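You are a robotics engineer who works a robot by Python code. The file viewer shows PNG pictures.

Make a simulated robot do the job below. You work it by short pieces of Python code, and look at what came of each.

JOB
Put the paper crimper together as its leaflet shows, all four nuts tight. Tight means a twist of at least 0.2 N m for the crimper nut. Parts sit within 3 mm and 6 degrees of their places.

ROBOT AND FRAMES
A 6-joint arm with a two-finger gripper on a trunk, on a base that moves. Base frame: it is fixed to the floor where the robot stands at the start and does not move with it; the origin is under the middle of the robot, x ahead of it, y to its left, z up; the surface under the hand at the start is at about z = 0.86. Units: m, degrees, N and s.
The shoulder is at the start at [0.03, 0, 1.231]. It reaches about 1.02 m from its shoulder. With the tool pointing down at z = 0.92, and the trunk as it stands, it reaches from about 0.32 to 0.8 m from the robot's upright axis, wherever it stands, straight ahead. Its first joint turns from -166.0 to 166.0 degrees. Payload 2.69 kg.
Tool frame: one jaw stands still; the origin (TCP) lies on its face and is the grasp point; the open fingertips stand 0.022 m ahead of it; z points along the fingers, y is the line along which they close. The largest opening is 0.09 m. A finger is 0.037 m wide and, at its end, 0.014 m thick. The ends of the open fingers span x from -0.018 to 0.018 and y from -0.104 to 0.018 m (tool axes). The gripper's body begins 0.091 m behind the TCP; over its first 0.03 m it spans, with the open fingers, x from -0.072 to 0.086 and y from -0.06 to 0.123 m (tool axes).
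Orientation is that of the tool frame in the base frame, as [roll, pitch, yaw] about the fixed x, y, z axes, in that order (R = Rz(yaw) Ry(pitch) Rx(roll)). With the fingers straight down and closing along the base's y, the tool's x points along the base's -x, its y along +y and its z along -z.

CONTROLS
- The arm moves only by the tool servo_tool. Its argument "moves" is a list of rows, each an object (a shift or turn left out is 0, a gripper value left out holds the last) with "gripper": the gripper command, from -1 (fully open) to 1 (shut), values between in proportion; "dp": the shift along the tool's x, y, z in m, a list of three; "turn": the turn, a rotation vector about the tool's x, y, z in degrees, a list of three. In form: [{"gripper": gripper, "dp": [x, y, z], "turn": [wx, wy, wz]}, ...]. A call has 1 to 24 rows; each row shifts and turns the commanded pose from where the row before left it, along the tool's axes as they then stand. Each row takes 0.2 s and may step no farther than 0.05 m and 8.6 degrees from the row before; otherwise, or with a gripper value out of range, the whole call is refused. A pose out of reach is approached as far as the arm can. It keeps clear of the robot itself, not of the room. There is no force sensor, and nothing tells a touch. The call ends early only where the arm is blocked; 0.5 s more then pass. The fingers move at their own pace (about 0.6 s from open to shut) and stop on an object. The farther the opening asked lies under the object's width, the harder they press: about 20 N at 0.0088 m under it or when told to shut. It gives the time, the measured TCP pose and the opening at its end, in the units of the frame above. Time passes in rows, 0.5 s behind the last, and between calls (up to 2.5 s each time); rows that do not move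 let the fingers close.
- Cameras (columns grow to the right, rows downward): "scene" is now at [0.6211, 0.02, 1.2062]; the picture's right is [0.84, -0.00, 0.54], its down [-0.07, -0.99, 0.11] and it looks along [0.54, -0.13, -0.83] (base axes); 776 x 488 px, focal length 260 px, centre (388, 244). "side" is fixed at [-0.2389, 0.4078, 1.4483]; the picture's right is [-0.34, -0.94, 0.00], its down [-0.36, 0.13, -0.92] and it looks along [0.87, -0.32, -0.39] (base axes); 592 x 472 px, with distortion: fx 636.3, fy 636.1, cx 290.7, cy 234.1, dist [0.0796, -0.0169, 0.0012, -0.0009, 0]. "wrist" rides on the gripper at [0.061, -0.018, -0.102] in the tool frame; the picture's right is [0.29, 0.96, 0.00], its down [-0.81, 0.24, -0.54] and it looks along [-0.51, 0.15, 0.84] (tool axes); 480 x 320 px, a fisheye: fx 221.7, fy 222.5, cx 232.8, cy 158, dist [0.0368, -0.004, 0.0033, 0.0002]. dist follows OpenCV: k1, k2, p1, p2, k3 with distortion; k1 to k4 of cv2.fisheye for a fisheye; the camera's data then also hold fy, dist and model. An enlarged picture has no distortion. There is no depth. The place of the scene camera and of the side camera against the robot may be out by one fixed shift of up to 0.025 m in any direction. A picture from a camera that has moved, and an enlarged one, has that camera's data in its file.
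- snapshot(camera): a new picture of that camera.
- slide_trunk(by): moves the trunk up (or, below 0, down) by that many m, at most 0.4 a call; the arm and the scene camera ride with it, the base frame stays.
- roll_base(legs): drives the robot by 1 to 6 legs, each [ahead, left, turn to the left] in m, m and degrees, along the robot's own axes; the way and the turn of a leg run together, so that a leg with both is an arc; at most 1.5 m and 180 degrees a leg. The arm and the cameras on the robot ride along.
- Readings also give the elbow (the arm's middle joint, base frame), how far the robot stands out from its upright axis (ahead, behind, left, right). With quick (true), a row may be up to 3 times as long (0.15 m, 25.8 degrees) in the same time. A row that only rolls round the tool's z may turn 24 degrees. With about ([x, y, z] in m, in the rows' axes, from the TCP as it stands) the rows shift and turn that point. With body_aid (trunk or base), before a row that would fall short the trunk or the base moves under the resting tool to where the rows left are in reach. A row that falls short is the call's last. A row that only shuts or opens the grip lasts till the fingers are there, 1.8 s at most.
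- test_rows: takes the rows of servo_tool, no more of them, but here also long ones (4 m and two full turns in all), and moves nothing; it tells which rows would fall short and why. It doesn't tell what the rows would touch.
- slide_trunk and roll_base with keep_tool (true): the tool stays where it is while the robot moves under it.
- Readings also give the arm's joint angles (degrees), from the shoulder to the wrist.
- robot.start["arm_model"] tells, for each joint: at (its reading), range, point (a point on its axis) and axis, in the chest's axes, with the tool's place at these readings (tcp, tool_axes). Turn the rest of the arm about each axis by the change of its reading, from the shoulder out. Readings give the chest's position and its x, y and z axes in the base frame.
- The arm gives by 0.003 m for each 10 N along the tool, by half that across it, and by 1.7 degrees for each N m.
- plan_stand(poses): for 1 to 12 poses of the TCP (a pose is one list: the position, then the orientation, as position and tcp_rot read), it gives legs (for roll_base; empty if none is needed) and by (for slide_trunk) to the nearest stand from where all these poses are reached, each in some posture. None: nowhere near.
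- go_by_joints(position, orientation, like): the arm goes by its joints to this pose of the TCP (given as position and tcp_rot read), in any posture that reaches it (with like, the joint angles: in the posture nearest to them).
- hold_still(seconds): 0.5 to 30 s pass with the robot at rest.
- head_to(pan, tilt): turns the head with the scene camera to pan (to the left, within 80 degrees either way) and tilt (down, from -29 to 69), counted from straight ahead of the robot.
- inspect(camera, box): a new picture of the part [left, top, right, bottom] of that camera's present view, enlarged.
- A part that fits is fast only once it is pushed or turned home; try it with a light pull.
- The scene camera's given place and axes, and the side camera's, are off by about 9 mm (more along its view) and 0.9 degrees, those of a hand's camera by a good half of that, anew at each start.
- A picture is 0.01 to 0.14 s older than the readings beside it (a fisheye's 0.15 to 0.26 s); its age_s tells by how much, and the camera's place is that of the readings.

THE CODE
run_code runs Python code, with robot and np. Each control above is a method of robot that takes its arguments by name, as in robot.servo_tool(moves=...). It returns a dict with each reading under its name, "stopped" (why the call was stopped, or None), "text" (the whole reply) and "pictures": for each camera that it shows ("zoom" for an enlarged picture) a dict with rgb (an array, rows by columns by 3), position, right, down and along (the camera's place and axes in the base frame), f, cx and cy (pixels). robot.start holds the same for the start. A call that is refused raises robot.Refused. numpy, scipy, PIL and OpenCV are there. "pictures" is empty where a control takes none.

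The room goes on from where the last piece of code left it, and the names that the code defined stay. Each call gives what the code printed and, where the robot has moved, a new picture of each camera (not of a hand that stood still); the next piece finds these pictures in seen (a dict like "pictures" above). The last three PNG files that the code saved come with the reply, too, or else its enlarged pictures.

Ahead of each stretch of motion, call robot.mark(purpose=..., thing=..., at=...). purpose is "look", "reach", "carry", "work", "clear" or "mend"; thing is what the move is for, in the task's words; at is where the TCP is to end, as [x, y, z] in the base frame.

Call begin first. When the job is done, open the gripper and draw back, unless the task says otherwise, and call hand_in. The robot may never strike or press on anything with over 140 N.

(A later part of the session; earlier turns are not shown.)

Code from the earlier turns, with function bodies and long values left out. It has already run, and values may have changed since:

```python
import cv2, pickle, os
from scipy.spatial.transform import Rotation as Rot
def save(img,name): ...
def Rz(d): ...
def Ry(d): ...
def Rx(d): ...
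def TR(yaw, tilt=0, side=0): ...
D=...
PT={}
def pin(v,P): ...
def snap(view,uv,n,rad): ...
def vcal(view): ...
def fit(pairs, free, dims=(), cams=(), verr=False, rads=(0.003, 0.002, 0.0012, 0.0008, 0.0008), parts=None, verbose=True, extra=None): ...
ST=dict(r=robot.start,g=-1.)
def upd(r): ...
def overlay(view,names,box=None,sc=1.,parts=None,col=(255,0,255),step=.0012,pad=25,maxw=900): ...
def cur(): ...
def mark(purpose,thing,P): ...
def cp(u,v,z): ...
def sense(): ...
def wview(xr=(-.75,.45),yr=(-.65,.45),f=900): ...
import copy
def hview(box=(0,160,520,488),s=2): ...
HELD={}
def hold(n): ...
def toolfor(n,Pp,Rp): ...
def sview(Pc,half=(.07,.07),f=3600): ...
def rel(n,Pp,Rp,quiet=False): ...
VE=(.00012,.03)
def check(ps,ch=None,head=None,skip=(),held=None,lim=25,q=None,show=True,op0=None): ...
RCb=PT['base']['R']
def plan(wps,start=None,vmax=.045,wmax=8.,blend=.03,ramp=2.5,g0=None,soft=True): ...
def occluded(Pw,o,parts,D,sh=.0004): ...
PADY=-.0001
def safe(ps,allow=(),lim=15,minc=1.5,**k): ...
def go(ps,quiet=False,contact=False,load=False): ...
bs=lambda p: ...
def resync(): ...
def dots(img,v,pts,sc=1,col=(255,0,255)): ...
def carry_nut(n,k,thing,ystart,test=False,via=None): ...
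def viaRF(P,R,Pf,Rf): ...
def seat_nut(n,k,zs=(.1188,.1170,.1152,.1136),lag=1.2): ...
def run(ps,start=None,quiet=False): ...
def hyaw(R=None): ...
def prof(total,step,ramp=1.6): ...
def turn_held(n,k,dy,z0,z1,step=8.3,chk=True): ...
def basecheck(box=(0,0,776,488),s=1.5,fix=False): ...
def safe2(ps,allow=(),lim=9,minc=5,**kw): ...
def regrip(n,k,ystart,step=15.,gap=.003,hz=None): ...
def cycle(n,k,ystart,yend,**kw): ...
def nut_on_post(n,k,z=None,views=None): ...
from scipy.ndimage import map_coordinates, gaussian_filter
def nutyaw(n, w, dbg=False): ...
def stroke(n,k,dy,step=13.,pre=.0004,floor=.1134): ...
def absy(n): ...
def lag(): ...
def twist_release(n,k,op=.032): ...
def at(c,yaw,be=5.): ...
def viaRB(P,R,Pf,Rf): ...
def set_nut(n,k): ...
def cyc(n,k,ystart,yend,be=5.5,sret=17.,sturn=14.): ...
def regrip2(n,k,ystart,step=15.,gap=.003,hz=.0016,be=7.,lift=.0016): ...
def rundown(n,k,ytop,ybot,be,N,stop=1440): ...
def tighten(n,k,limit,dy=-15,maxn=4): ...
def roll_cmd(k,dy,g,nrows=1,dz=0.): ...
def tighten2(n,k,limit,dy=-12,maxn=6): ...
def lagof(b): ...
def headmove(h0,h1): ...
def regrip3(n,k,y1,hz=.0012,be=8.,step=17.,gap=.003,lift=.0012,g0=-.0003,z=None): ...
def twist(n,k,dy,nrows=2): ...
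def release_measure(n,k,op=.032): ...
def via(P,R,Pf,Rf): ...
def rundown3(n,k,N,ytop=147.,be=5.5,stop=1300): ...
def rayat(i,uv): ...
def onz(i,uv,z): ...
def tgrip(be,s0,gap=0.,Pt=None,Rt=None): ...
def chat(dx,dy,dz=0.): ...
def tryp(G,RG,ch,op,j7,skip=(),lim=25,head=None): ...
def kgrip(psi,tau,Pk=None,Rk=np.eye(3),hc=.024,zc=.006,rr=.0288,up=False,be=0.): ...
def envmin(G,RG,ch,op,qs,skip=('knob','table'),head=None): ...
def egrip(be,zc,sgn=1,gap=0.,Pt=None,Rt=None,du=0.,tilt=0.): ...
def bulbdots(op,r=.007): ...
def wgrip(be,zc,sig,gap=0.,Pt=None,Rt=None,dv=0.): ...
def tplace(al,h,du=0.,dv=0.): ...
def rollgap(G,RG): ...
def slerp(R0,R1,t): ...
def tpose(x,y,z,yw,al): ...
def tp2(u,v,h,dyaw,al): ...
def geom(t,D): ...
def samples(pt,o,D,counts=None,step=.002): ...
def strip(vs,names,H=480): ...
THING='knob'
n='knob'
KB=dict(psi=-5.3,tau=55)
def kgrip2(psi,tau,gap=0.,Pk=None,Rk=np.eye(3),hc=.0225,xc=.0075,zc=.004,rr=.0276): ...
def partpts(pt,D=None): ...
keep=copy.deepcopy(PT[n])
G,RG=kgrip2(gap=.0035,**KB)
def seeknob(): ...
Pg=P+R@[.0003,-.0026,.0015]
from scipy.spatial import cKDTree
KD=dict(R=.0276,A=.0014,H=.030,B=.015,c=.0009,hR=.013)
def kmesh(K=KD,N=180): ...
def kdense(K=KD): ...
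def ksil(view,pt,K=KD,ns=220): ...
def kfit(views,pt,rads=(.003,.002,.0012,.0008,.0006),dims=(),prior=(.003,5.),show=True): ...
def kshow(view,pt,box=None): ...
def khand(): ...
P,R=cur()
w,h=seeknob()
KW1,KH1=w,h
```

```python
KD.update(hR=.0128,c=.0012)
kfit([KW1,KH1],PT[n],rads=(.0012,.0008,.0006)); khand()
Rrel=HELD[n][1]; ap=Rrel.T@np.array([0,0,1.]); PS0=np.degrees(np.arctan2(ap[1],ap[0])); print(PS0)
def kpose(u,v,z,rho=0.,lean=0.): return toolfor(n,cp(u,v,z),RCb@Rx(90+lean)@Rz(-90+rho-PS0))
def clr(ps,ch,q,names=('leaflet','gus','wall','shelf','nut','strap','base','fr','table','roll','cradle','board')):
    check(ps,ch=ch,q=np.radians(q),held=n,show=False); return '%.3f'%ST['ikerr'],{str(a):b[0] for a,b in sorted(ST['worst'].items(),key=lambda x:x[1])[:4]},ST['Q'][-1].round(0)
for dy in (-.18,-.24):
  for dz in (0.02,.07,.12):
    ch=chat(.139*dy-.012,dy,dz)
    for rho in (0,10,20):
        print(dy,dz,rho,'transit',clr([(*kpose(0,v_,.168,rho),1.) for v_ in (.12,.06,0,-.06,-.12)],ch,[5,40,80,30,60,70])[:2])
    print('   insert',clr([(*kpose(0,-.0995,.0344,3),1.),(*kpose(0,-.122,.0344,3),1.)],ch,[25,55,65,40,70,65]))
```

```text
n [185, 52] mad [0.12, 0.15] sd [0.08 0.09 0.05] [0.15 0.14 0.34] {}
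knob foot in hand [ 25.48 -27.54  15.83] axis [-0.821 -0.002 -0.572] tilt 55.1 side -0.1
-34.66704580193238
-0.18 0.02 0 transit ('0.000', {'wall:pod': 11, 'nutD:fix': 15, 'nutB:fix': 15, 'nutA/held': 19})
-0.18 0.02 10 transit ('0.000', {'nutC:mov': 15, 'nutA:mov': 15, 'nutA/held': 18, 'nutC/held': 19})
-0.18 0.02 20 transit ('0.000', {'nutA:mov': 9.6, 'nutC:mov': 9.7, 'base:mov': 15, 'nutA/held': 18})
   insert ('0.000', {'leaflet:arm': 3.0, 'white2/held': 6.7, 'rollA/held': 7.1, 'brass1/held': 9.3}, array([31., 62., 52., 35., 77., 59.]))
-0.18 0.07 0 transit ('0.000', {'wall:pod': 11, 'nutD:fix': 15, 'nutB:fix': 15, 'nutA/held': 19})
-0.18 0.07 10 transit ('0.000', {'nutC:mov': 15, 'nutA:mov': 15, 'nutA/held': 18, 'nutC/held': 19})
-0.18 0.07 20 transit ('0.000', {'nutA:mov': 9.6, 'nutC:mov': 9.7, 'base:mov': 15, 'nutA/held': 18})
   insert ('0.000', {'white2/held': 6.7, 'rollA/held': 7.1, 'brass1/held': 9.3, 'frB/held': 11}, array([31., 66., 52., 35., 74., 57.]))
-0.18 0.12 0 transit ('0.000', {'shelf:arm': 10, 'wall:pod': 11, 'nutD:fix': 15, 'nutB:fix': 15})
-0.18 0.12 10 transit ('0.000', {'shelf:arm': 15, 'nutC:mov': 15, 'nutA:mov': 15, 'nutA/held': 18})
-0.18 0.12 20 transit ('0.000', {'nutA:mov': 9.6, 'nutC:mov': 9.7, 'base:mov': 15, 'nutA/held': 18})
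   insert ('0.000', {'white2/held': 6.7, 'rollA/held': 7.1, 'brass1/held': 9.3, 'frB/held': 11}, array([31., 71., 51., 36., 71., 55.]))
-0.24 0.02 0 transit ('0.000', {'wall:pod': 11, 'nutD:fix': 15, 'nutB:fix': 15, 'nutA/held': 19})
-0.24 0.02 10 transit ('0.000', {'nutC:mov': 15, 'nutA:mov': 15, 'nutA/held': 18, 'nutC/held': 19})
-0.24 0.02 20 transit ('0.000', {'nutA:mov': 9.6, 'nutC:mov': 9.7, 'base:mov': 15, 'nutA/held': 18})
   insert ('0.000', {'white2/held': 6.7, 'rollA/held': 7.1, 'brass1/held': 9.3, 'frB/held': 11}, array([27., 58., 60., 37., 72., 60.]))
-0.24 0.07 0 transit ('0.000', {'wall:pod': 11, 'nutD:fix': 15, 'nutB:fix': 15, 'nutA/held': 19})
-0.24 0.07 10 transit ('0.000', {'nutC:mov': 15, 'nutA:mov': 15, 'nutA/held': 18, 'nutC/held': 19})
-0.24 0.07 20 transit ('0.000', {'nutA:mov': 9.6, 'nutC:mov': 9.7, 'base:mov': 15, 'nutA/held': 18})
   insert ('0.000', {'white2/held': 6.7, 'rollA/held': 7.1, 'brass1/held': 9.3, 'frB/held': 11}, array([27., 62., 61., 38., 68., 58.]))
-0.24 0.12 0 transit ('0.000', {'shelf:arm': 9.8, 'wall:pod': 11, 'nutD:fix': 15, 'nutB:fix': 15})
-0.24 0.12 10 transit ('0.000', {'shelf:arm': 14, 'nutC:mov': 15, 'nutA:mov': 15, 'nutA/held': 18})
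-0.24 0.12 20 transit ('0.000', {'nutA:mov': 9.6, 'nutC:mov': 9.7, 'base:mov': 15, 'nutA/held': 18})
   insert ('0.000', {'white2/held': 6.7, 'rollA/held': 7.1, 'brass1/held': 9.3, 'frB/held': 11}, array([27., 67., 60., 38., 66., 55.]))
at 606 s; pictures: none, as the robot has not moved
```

```python
P,R=cur(); BM=np.array([-.04,-.22,0]); DZ=.09
Rk=RCb@Rx(90)@Rz(-90+8-PS0); PA,RA=toolfor(n,np.array([.825,.165,.945]),Rk)
Rm=slerp(R,RA,.5); Rm=Rz(-45)@TR(0)@Ry(-32)
wp=[(P+[-.02,0,.035],slerp(R,Rm,.25)),(np.array([.895,.22,.965]),Rm)]
psA=plan(wp+[(PA,RA)],vmax=.03,wmax=7,blend=[.02,.04],soft=False); print(len(psA),np.degrees(Rot.from_matrix(R.T@RA).magnitude()))
safe(psA,held=n,lim=35,minc=8); qA=np.radians(ST['Q'][-1]); print(ST['Q'][::4].round(0))
for t in (0,.5,1):
    d=BM*t+[0,0,DZ]; check([(PA+d,RA,1.)],ch=chat(*d),q=qA,held=n,lim=50)
```

```text
20 119.69099144288194
rows 40 ik err 0.0000 q end [-0. 39. 89. 48. 46. 68.] max dq [1. 1. 1. 6. 3. 4.] {'board/held': (26, 0), 'cradle01:fix': (29, 39), 'sign:fix': (30, 0), 'board:fix': (30, 0)}
[[-28.  52.  78. -87.  27. 109.]
 [-30.  49.  75. -66.  35.  96.]
 [-29.  49.  71. -51.  45.  90.]
 [-27.  49.  68. -39.  53.  88.]
 [-24.  48.  67. -27.  55.  88.]
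 [-20.  46.  69. -16.  54.  88.]
 [-15.  43.  73.  -3.  51.  87.]
 [-11.  41.  77.  11.  48.  83.]
 [ -6.  40.  82.  26.  46.  77.]
 [ -2.  39.  87.  41.  46.  71.]]
rows 1 ik err 0.0000 q end [-0. 39. 90. 48. 46. 68.] max dq  {'shelf:arm': (49, 0)}
rows 1 ik err 0.0000 q end [-0. 39. 90. 48. 46. 68.] max dq  {}
rows 1 ik err 0.0000 q end [-0. 39. 90. 48. 46. 68.] max dq  {}
at 606 s; pictures: none, as the robot has not moved
```

```python
r=go(psA); w,h=seeknob(); o=HELD[n][0].copy(); kfit([w,h],PT[n]); khand()
if np.linalg.norm(HELD[n][0]-o)<.0015 and not r['stopped']:
    r=upd(robot.slide_trunk(by=DZ)); print(r['stopped'],r['position'],r['chest position'],r['opening'])
    if not r['stopped']:
        r=upd(robot.roll_base(legs=[[-.04,-.22,0]])); print(r['text'][:900])
    sense(); resync(); P,R=cur(); PT[n]['P']=P+R@HELD[n][0]; PT[n]['R']=R@HELD[n][1]
w,h=seeknob(); kfit([w,h],PT[n]); khand(); save(kshow(w,PT[n],(300,200,1100,800)),'a.png')
```

```text
t 611.5 pos [0.846  0.1292 0.9474] err uvz [ 1.  -0.3  0. ] deg [-0.14 -0.27  0.1 ] open 0.0558 q [0, 38, 0, 90, 48, 46, 68] chest z 1.0525
n [192, 82] mad [0.12, 0.12] sd [0.08 0.05 0.08] [0.14 0.27 0.16] {}
knob foot in hand [ 24.78 -27.82  17.17] axis [-0.815 -0.001 -0.579] tilt 54.6 side -0.1
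n [188, 86] mad [0.12, 0.13] sd [0.08 0.05 0.08] [0.15 0.27 0.16] {}
knob foot in hand [ 24.76 -27.86  17.21] axis [-0.815 -0.001 -0.58 ] tilt 54.6 side -0.1
at 611 s; pictures: scene, wrist, side, a.png
```

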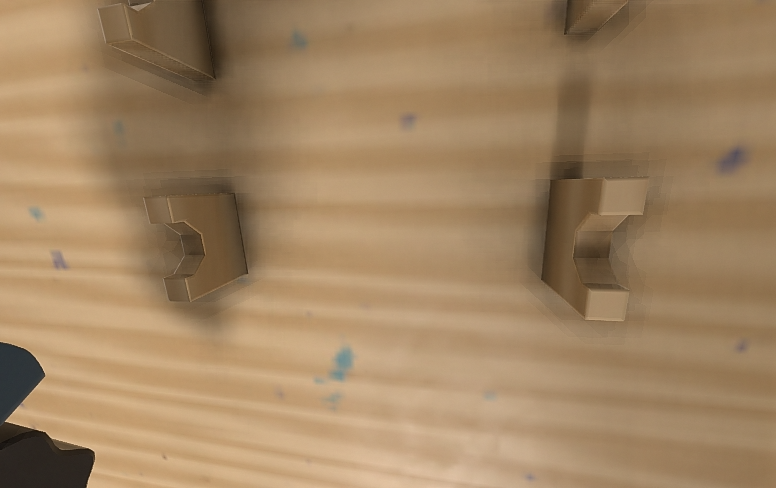

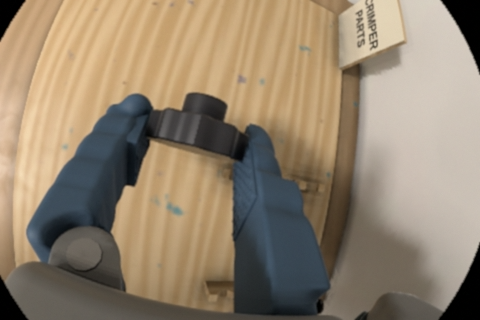

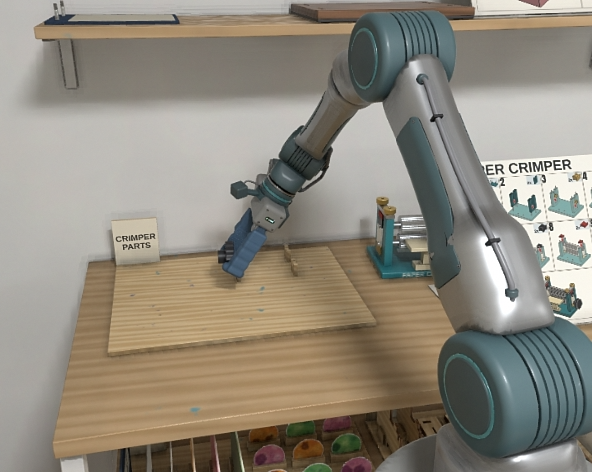

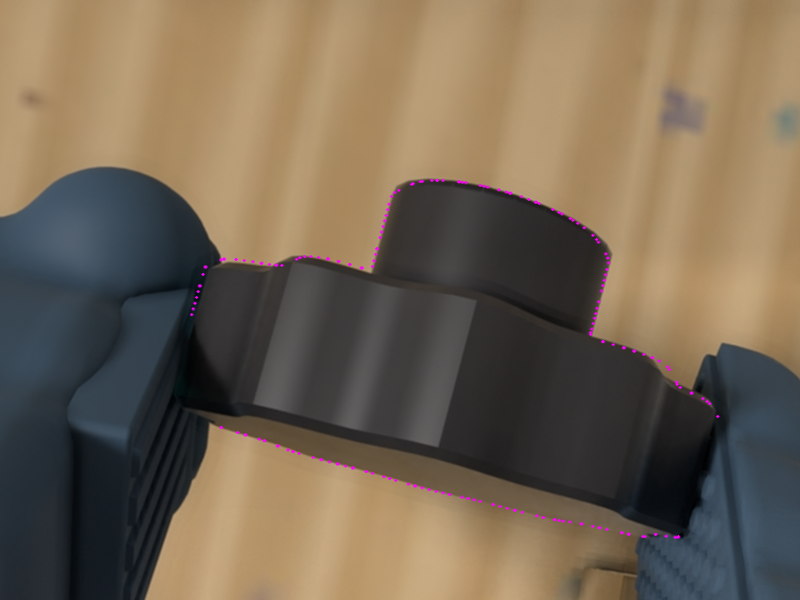

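```python
KW2,KH2=w,h; s=sview(PT[n]['P']+PT[n]['R']@[0,0,.015],(.06,.06),3800); KS2=s; keep=copy.deepcopy(PT[n])
kfit([KW2],PT[n],rads=(.0012,.0008,.0006)); khand(); PT[n]=copy.deepcopy(keep)
kfit([KW2,KS2],PT[n],rads=(.002,.0012,.0008,.0006)); khand()
kfit([KW2,KH2,KS2],PT[n],rads=(.0012,.0008,.0006)); khand()
P,R=cur(); fin=[P+R@[x,PADY+y,z] for x,y,z in [(x,0,.022) for x in np.linspace(-.016,.016,9)]+[(.0185,0,z) for z in np.linspace(.015,-.03,10)]]
save(dots(cv2.resize(kshow(s,PT[n]),None,fx=2,fy=2,interpolation=cv2.INTER_CUBIC),vcal(s),np.array(fin),1) if 0 else cv2.resize(dots(kshow(s,PT[n]),vcal(s),np.array(fin),1),None,fx=2.2,fy=2.2,interpolation=cv2.INTER_CUBIC),'a.png'); save(kshow(KH2,PT[n],(0,100,500,658)),'b.png')
r=upd(robot.slide_trunk(by=DZ)); print(r['stopped'],r['position'],r['chest position'],r['opening'])
if not r['stopped']:
    r=upd(robot.roll_base(legs=[[-.04,-.22,0]])); print(r['text'][:900])
sense(); resync(); P,R=cur(); PT[n]['P']=P+R@HELD[n][0]; PT[n]['R']=R@HELD[n][1]
```

```text
n [191] mad [0.04] sd [0.09 0.07 0.38] [0.27 0.93 0.15] {}
knob foot in hand [ 24.91 -27.71  16.94] axis [-0.817 -0.    -0.577] tilt 54.7 side -0.0
n [207, 93] mad [0.09, 0.29] sd [0.08 0.04 0.13] [0.24 0.93 0.14] {}
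knob foot in hand [ 24.36 -27.74  18.03] axis [-0.813  0.    -0.582] tilt 54.4 side 0.0
n [202, 54, 91] mad [0.08, 0.03, 0.27] sd [0.07 0.04 0.06] [0.13 0.29 0.14] {}
knob foot in hand [ 24.4  -27.81  17.93] axis [-0.814 -0.001 -0.581] tilt 54.5 side -0.1
None [0.8447, 0.128, 1.0361] [0.157, 0.0004, 1.1408] 0.0558
t: 615.2
position: [0.8062, -0.0924, 1.0372]
tcp_rot: [169.9, -34.7, 82.9]
opening: 0.0558
joint angles: [0.0, 38.3, 0.0, 90.3, 48.2, 45.8, 67.2]
elbow: [0.4257, -0.2204, 1.4355]
trunk travel left (down, up): [-0.21, 0.33]
robot x, y, heading: [0.1101, -0.2193, -0.2]
stands out: [0.778, 0.27, 0.27, 0.27]
chest position: [0.118, -0.2201, 1.1415]
chest axes: [[1.0, 0.0004, -0.0036], [-0.0004, 1.0, 0.0001], [0.0036, -0.0001, 1.0]]
head pan, tilt: [-25.1, 22.1]
at 615 s; pictures: scene, wrist, side, a.png, b.png
```

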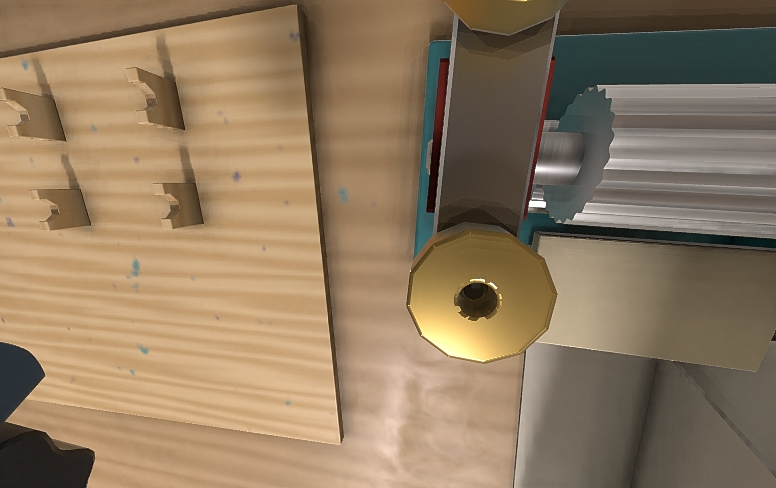

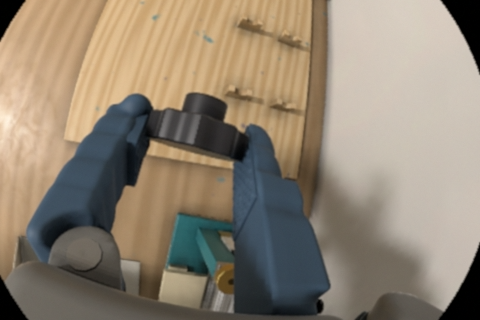

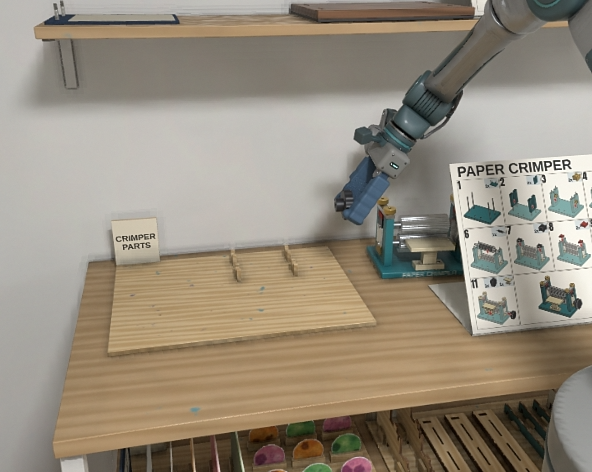

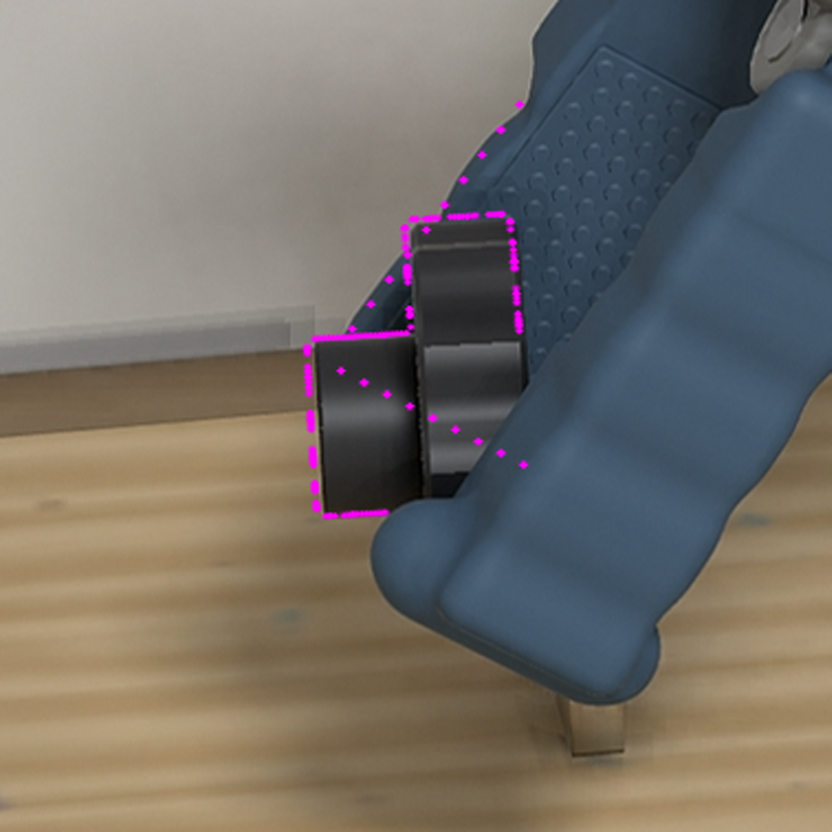

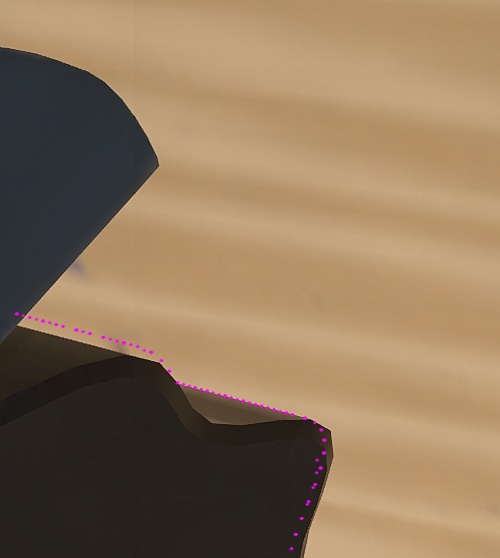

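```python
h=basecheck(box=(380,0,776,400),s=2)
for nm in ('nutC','table'):
    keep=copy.deepcopy(PT[nm]); fit([(h,[nm])],{nm:'xy'},rads=(.002,.0012,.0008),verbose=0); print(nm,(RCb.T@(PT[nm]['P']-keep['P'])*1000).round(2)); PT[nm]=keep
save(overlay(h,['base','nutC','table','rollB'],box=(0,0,*h['rgb'].shape[1::-1])),'a.png')
s=sview(cp(0,.02,.05),(.10,.09),3600); save(cv2.resize(s['rgb'],None,fx=1.6,fy=1.6,interpolation=cv2.INTER_CUBIC),'b.png')
HELD[n]=(np.array([.0248,-.0278,.0172]),HELD[n][1]); P,R=cur(); PT[n]['P']=P+R@HELD[n][0]
print('rollA',bs(PT['rollA']['P']),'rollB',bs(PT['rollB']['P']),PT['rollA']['t'],(RCb.T@PT['rollA']['R']).round(3))
wp=[kpose(-.003,.10,.170,8),kpose(-.002,-.125,.170,8),kpose(0,-.135,.10,4),kpose(0,-.128,.045,3)]
psD=plan(wp+[kpose(0,-.1205,.0348,3)],vmax=.036,blend=[.03,.022,.03,.008]); print(len(psD))
safe(psD,held=n,lim=30,minc=6)
```

```text
base moved [-0.23  0.31  0.  ] -0.14
nutC [0.26 0.03 0.  ]
table [ 0.   -0.17  0.  ]
rollA [-0.17 -0.59 34.4 ] rollB [ 0.18 -0.69 74.5 ] rollL [[ 0.987  0.005 -0.16 ]
 [-0.005  1.     0.001]
 [ 0.16   0.     0.987]]
17
rows 34 ik err 0.0000 q end [28. 65. 59. 38. 69. 55.] max dq [1. 2. 3. 1. 2. 1.] {'rollA/held': (11, 33), 'nutC/held': (15, 7), 'nutC:mov': (19, 8), 'nutA:mov': (19, 16), 'shelf:arm': (20, 9), 'nutA/held': (20, 18), 'nutD:fix': (21, 7), 'nutB/held': (22, 17), 'leaflet:arm': (22, 33), 'base/held': (23, 7), 'nutD/held': (23, 9), 'nutB:fix': (23, 16), 'base:mov': (25, 17), 'bench2:fix': (25, 33), 'strap2/held': (27, 7), 'bench2:mov': (27, 33), 'base:fix': (28, 8), 'strap1/held': (28, 17), 'white2/held': (28, 33), 'rollA:fix': (28, 33)}
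at 615 s; pictures: a.png, b.png
```

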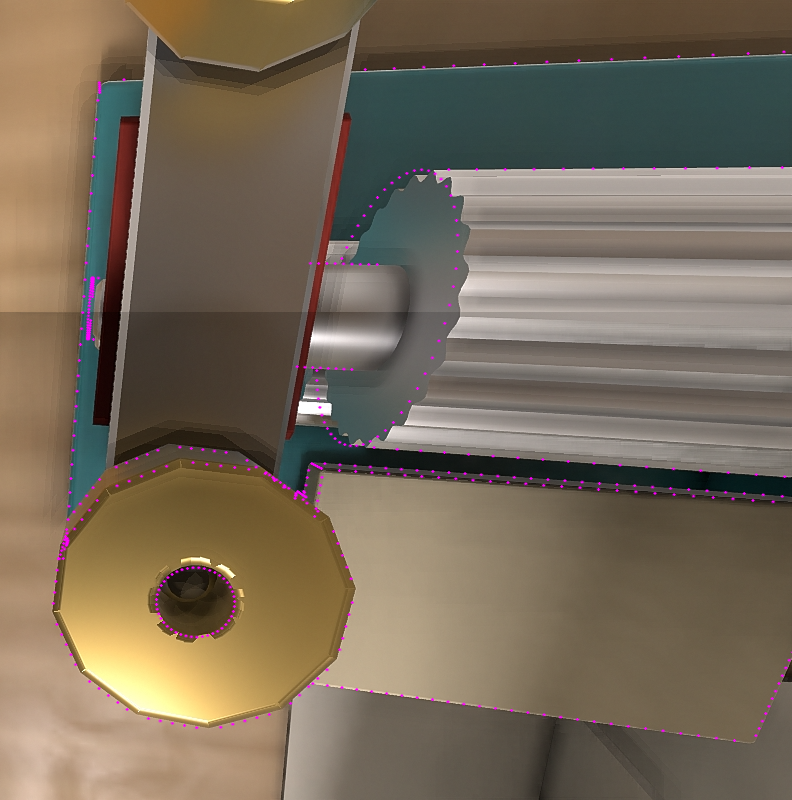

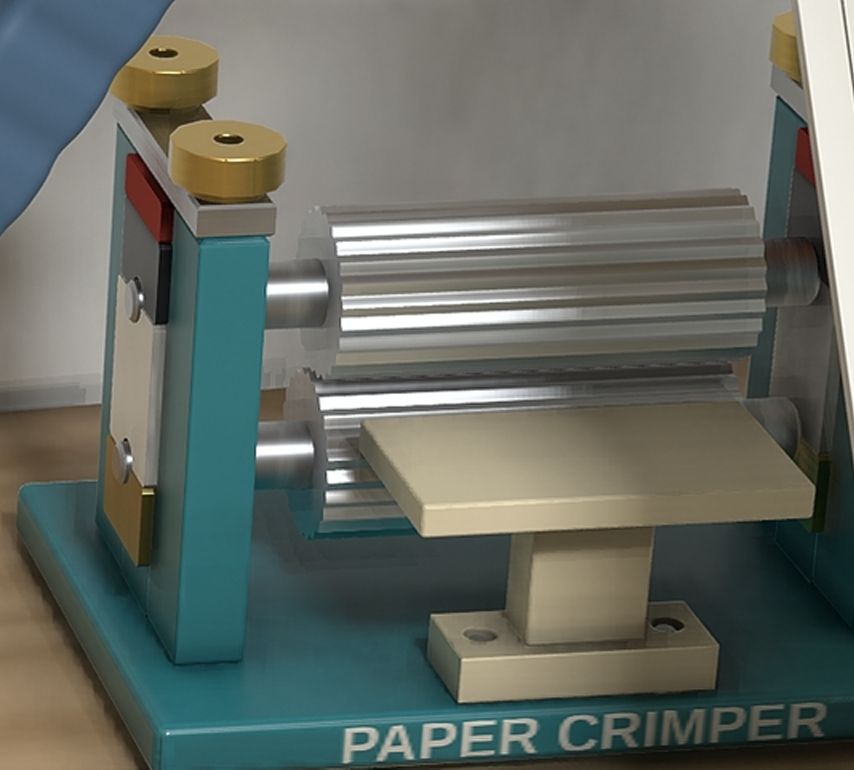

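```python
r=go(psD)
def seeshaft(): return wview((-.85,.15),(-.85,.15),1100),hview((0,200,330,488),3)
w,h=seeshaft(); rel(n,cp(0,-.1205,.0344),PT[n]['R'])
save(overlay(w,['rollA','frB'],box=(0,0,*w['rgb'].shape[1::-1])),'a.png'); save(overlay(h,['rollA','frB','base'],box=(0,0,*h['rgb'].shape[1::-1])),'b.png')
```

```text
t 619.0 pos [ 0.8155 -0.4289  0.9094] err uvz [-2.6 -1.  -1.4] deg [ 0.05 -0.08 -0.06] open 0.0558 q [29, 63, 0, 62, 38, 68, 54] chest z 1.14
knob off target (u,v,z) mm [-2.56 -1.01 -1.01] deg [0. 0. 0.]
at 619 s; pictures: scene, wrist, side, a.png, b.png
```

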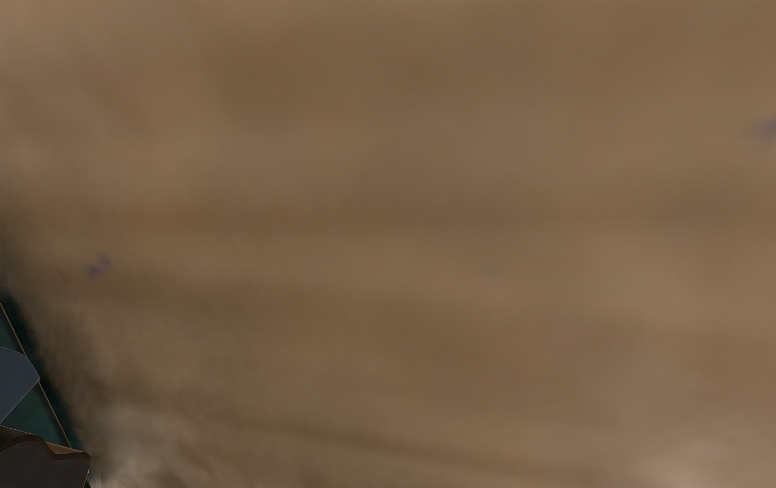

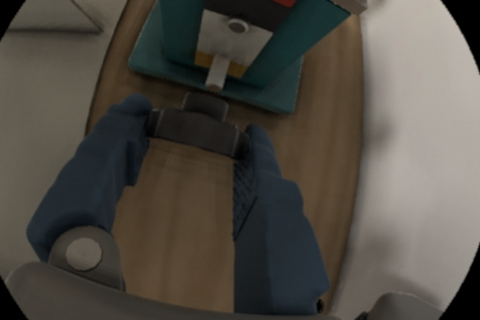

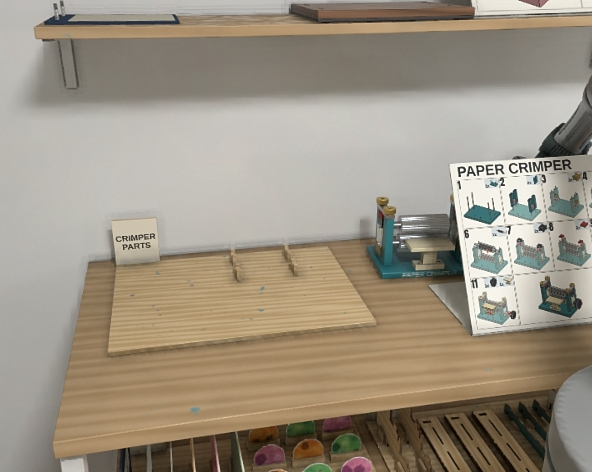

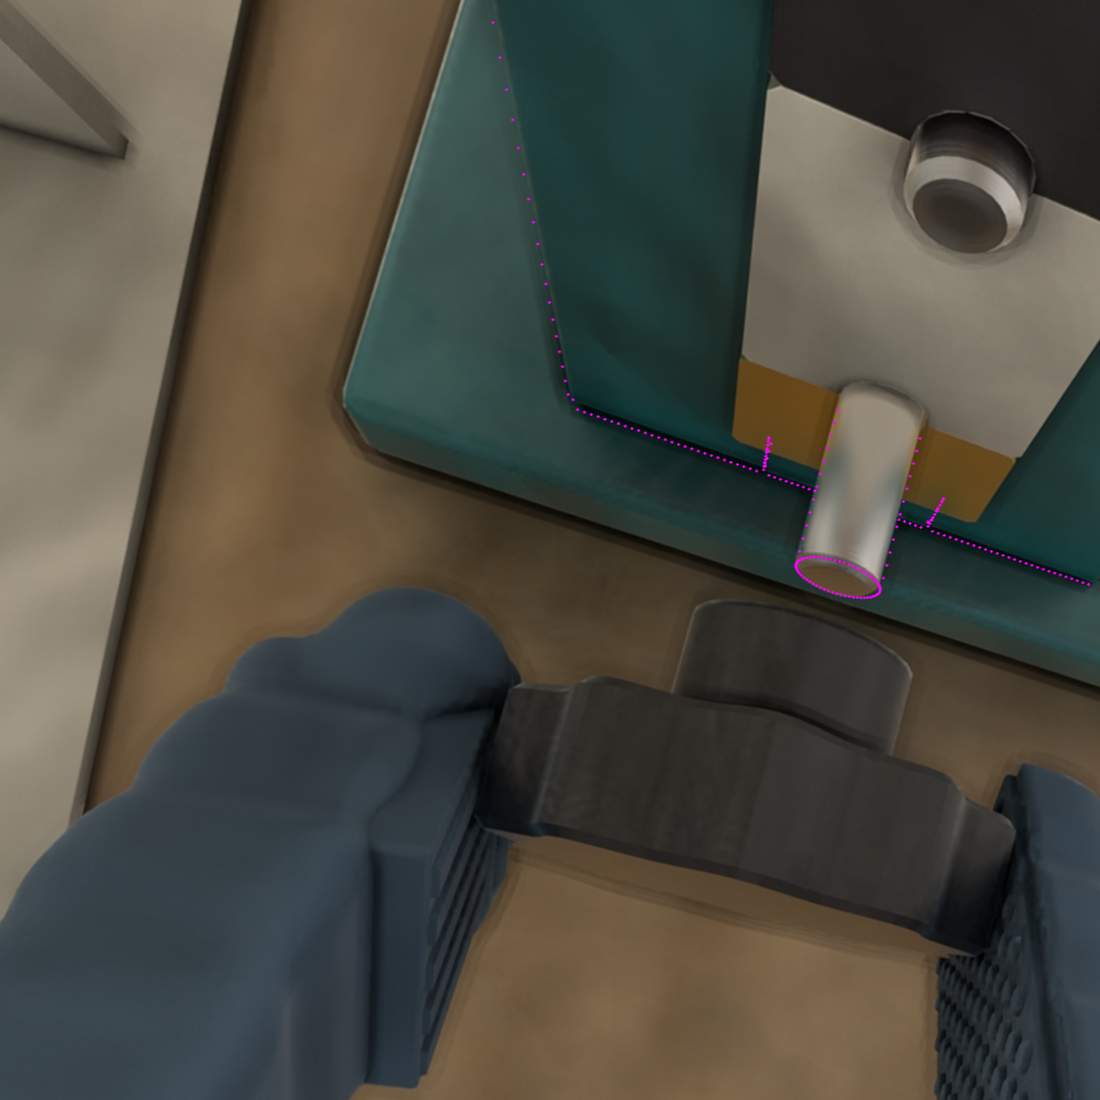

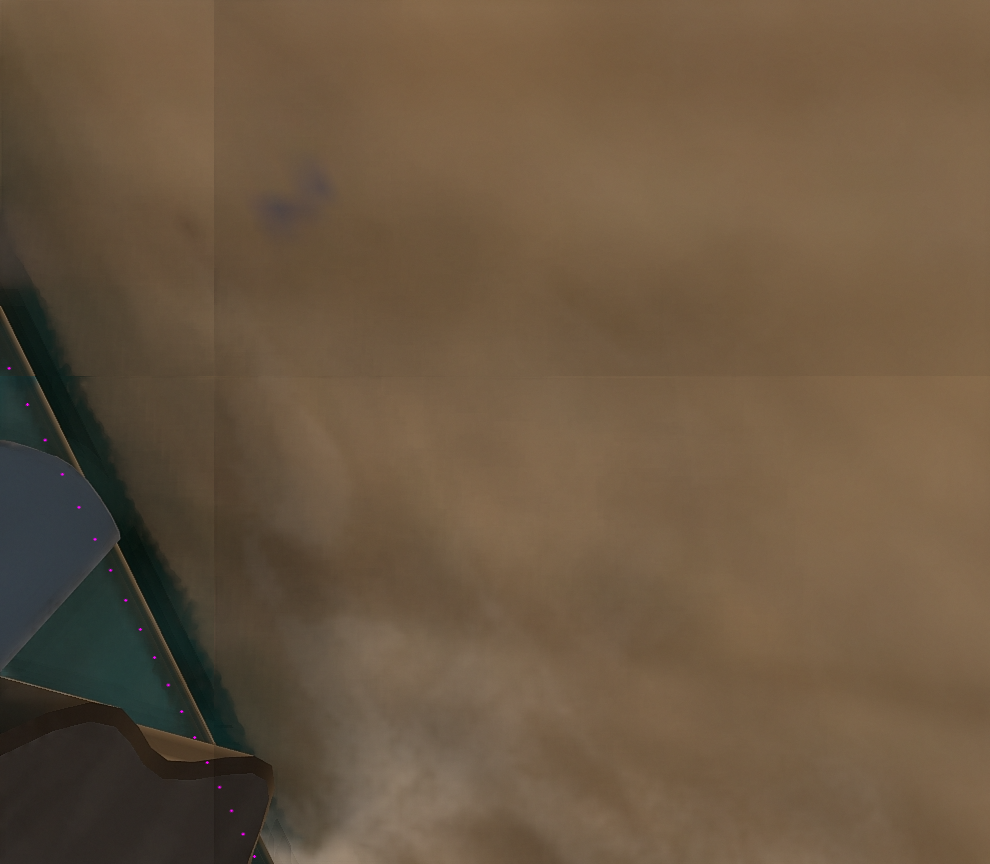

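```python
SHF=PT['rollA']['P']+PT['rollA']['R']@[0,-D['aL'],0]; sb=bs(SHF)/1000; print(sb*1000)
go([(*kpose(sb[0]-.0008,-.119,sb[2],3),1.),(*kpose(sb[0],-.1165,sb[2],3),1.)])
w=wview((-.85,.45),(-1.0,.15),1100); KW3=w
names=['base','frB','rollA','rollB','brass1','white2','black2','red2']
def camfix(w,names):
    global VE
    old=VE; VE=(.003,.15); w['err']=np.zeros(6)
    try: fit([(w,names)],{},verr=True,rads=(.002,.0012,.0008,.0006),verbose=0)
    finally: VE=old
    print('camera should be at',(RCb.T@w['err'][:3]*1000).round(2),np.degrees(RCb.T@w['err'][3:]).round(2))
for nn_ in (['base','frB'],['base','frB','rollA'],['base','frB','rollA','brass1','white2','black2']): camfix(w,nn_)
save(overlay(w,names,box=(250,0,1430,900)),'a.png')
kk=copy.deepcopy(PT[n]); kfit([w],kk,rads=(.002,.0012,.0008,.0006)); print('knob seen at',bs(kk['P']),'axis',(RCb.T@kk['R'][:,2]).round(3),' held says',bs(PT[n]['P']))
```

```text
[  -0.74 -113.07   34.4 ]
t 619.8 pos [ 0.8191 -0.4241  0.9103] err uvz [ 0.5  0.4 -0.1] deg [ 0.02 -0.03 -0.03] open 0.0558 q [28, 63, 0, 61, 38, 68, 55] chest z 1.1399
camera should be at [-0.07 -0.3  -1.53] [0.02 0.   0.05]
camera should be at [-0.84 -0.18 -1.65] [ 0.02 -0.08 -0.01]
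camera should be at [-0.77 -0.77 -0.17] [0.02 0.02 0.04]
n [162] mad [0.14] sd [0.1  0.11 0.35] [0.35 1.19 0.21] {}
knob seen at [  -0.79 -116.69   34.23] axis [ 0.004 -1.    -0.008]  held says [  -0.19 -116.07   34.29]
at 620 s; pictures: scene, wrist, side, a.png
```

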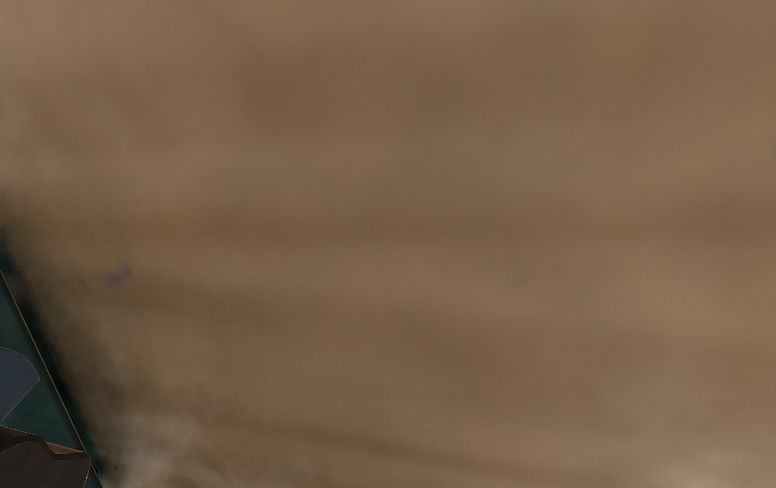

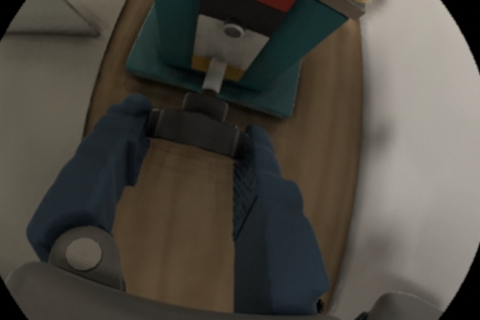

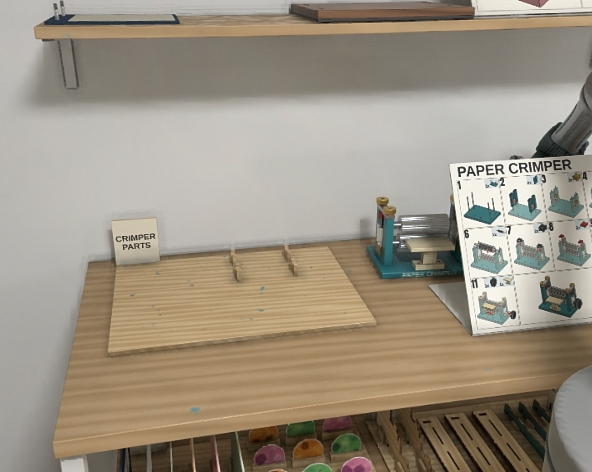

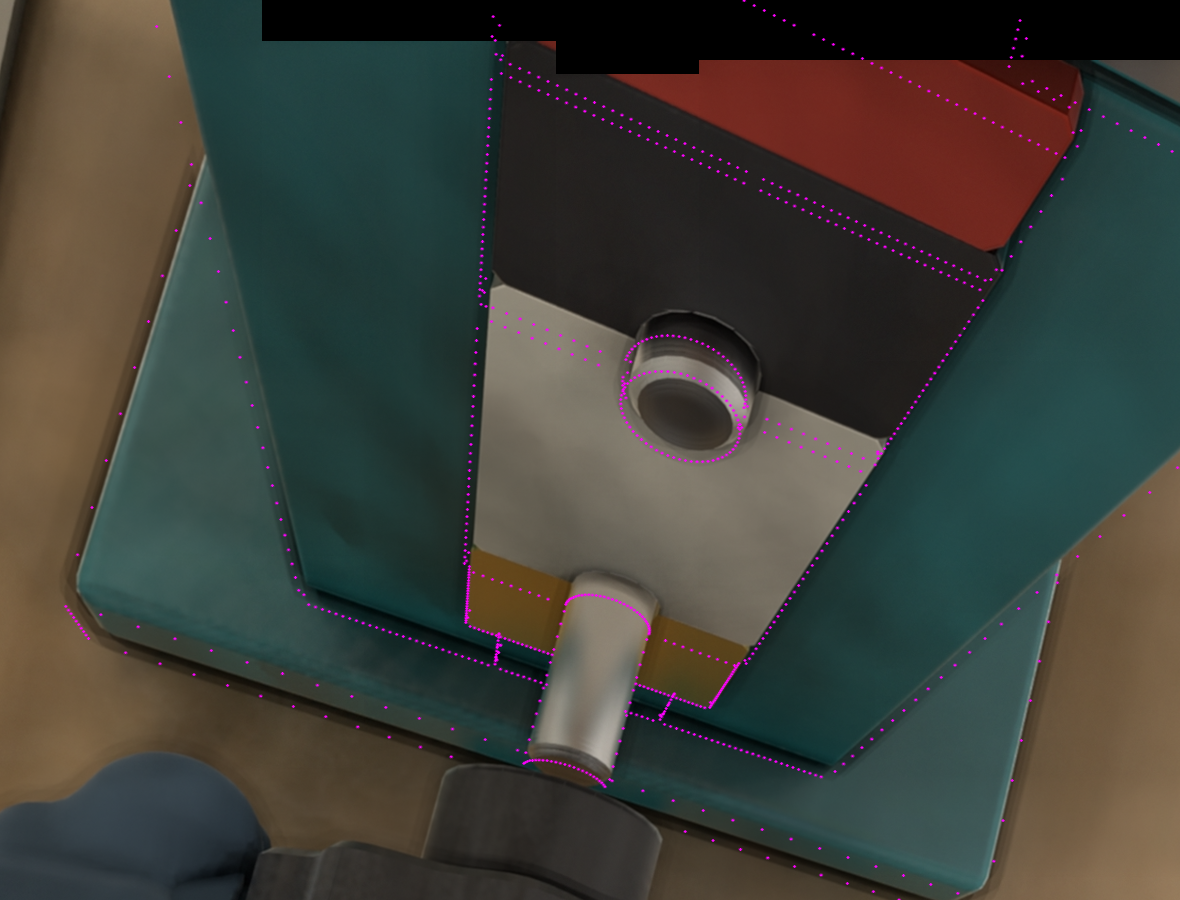

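```python
r=upd(robot.hold_still(seconds=.5)); P,R=sense(); PT[n]['P']=P+R@HELD[n][0]; PT[n]['R']=R@HELD[n][1]; print(bs(PT[n]['P']))
w=wview((-.85,.45),(-1.0,.15),1100); KW3=w
def camfix(w,names,rads=(.004,.003,.002,.0012,.0008,.0006)):
    global VE
    old=VE; VE=(.003,.1); w['err']=np.zeros(6)
    try: fit([(w,names)],{},verr=True,rads=rads,verbose=0)
    finally: VE=old
    print(names,'camera should be at',(RCb.T@w['err'][:3]*1000).round(2),np.degrees(RCb.T@w['err'][3:]).round(2))
w['err']=np.zeros(6); save(overlay(w,names,box=(250,0,1430,900)),'a.png')
for nn_ in (['base'],['base','frB','rollA','brass1','white2','black2'],['base','frB']): camfix(w,nn_)
save(overlay(w,names,box=(250,0,1430,900)),'b.png')
```

```text
[  -0.33 -116.47   34.31]
['base'] camera should be at [-0.22 -0.92  0.66] [-0.01  0.    0.  ]
['base', 'frB', 'rollA', 'brass1', 'white2', 'black2'] camera should be at [-0.33 -0.89 -0.18] [-0.01 -0.04  0.03]
['base', 'frB'] camera should be at [-0.22 -1.1   0.35] [-0.01 -0.01  0.03]
at 620 s; pictures: scene, wrist, side, a.png, b.png
```

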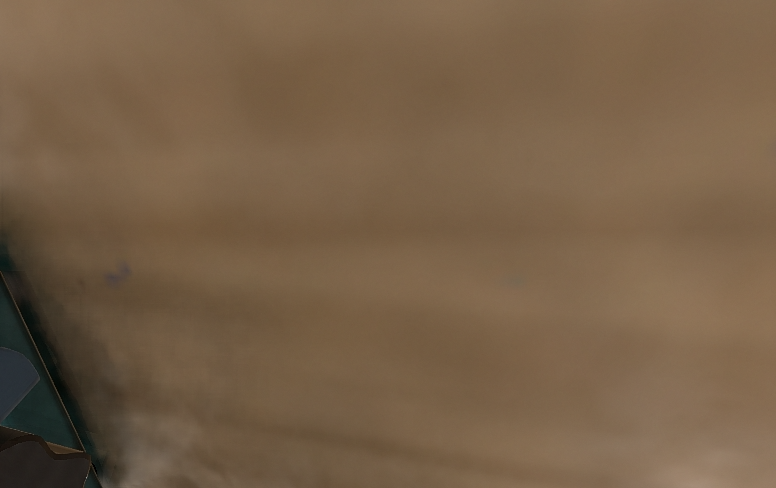

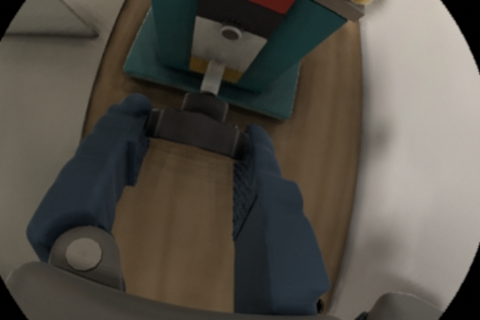

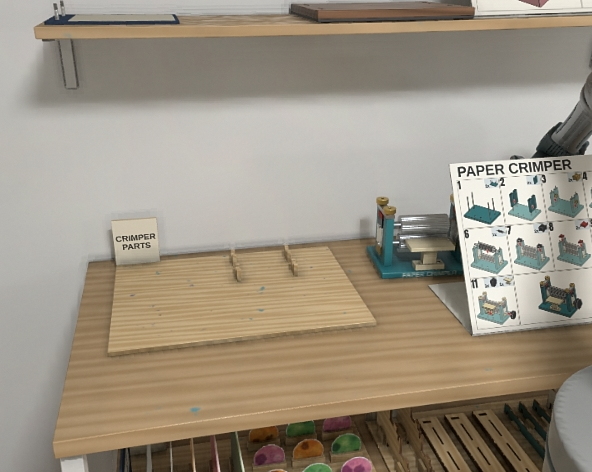

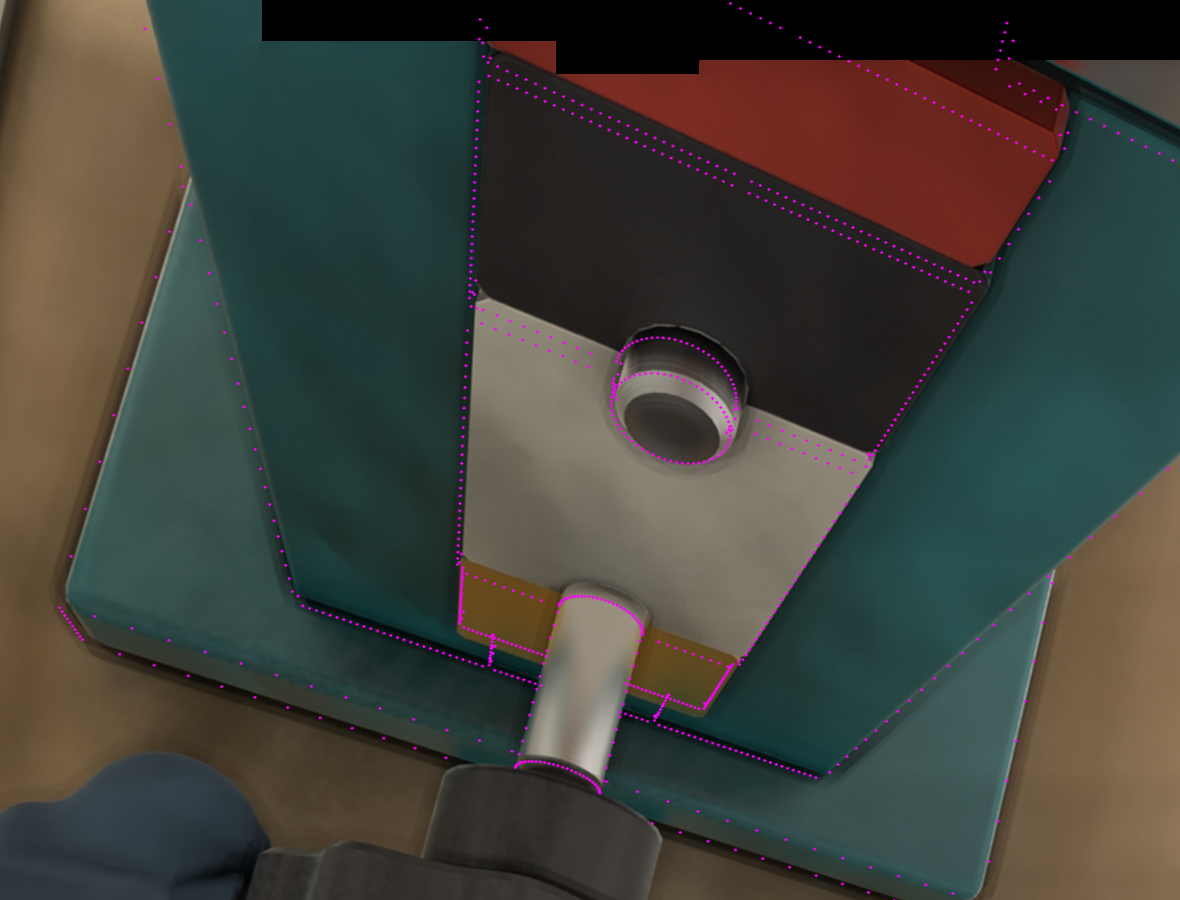

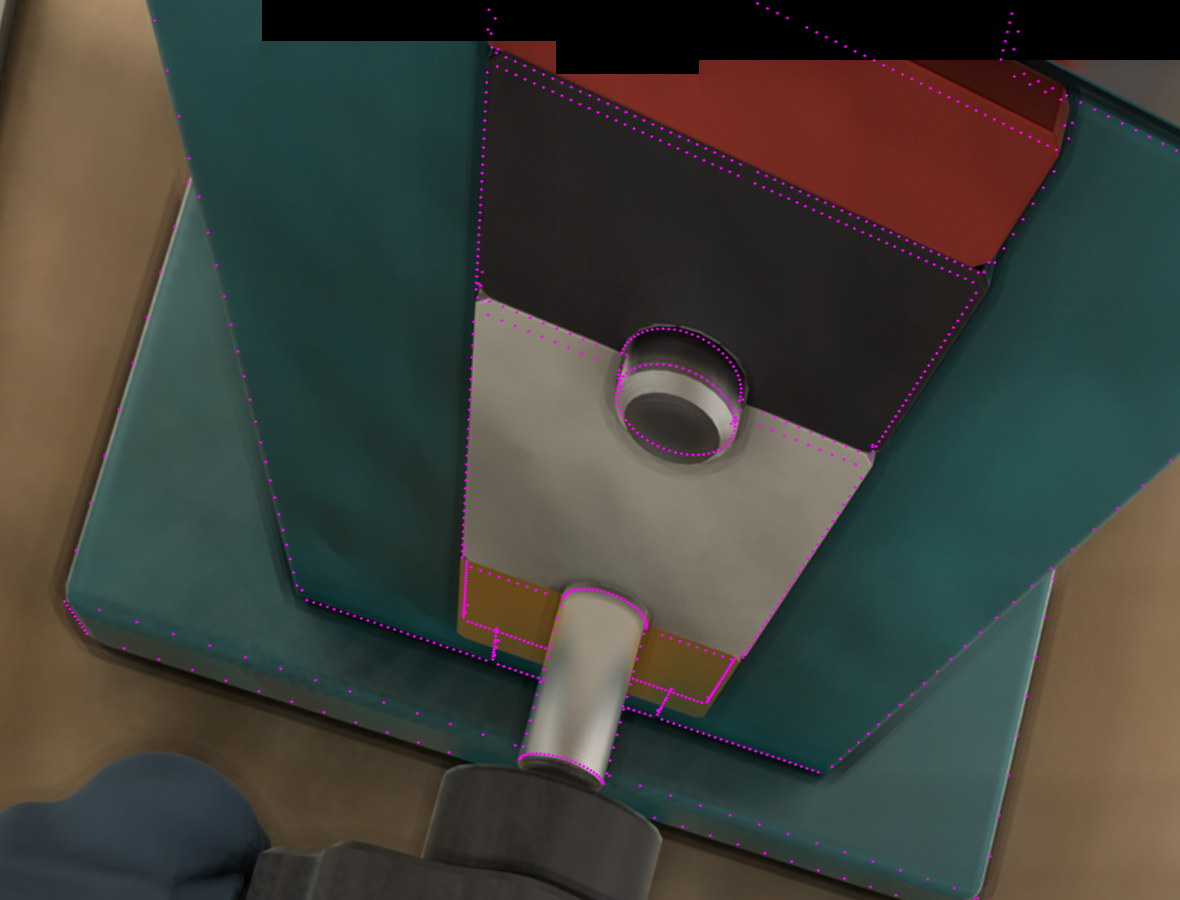

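```python
w['err']=np.zeros(6); kk=copy.deepcopy(PT[n]); kfit([w],kk,rads=(.0012,.0008,.0006)); print('knob seen',bs(kk['P']))
rr=copy.deepcopy(PT['rollA']); fit([(w,['rollA'])],{'rollA':'xy'},rads=(.0012,.0008,.0006),verbose=0); e_=bs(PT['rollA']['P']+PT['rollA']['R']@[0,-D['aL'],0]); print('shaft end seen',e_); PT['rollA']=rr
du=(e_[0]-bs(kk['P'])[0])/1000; u0=bs(PT[n]['P'])[0]/1000+du; z0=.0344; print('du',du*1000,'u0',u0*1000)
SV0=sview(cp(0,.05,.035),(.07,.05),3800)
def kstate(tag=''):
    w=wview((-.85,.45),(-1.0,.15),1100); kk=copy.deepcopy(PT[n]); kfit([w],kk,rads=(.002,.0012,.0008,.0006),prior=(.002,3.),show=False); P,R=cur()
    print(tag,'knob',bs(kk['P']),'axis',(RCb.T@kk['R'][:,2]).round(3),'in hand',(R.T@(kk['P']-P)*1000).round(1),'open',ST['r']['opening']); return w,kk
mark('work',THING,kpose(u0,-.0995,z0,3)[0])
r=go([(*kpose(u0,v_,z0,3),1.) for v_ in (-.1148,-.1128,-.1108,-.1090,-.1090)],contact=True,load=True)
w,kk=kstate(); save(overlay(w,['base','frB','rollA'],box=(250,200,1430,1150)),'a.png')
```

```text
n [171] mad [0.06] sd [0.09 0.09 0.35] [0.32 1.11 0.19] {}
knob seen [  -0.08 -116.48   34.08]
shaft end seen [  -0.73 -112.33   34.4 ]
du -0.65 u0 -0.98
t 621.4 pos [ 0.8192 -0.4188  0.9108] err uvz [-0.2 -1.9  0.4] deg [ 0.14 -0.03 -0.09] open 0.0558 q [28, 63, 0, 62, 39, 67, 55] chest z 1.14
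 knob [  -0.95 -110.85   34.49] axis [ 0.    -1.    -0.004] in hand [ 24.6 -27.6  17.5] open 0.0558
at 621 s; pictures: scene, wrist, side, a.png
```

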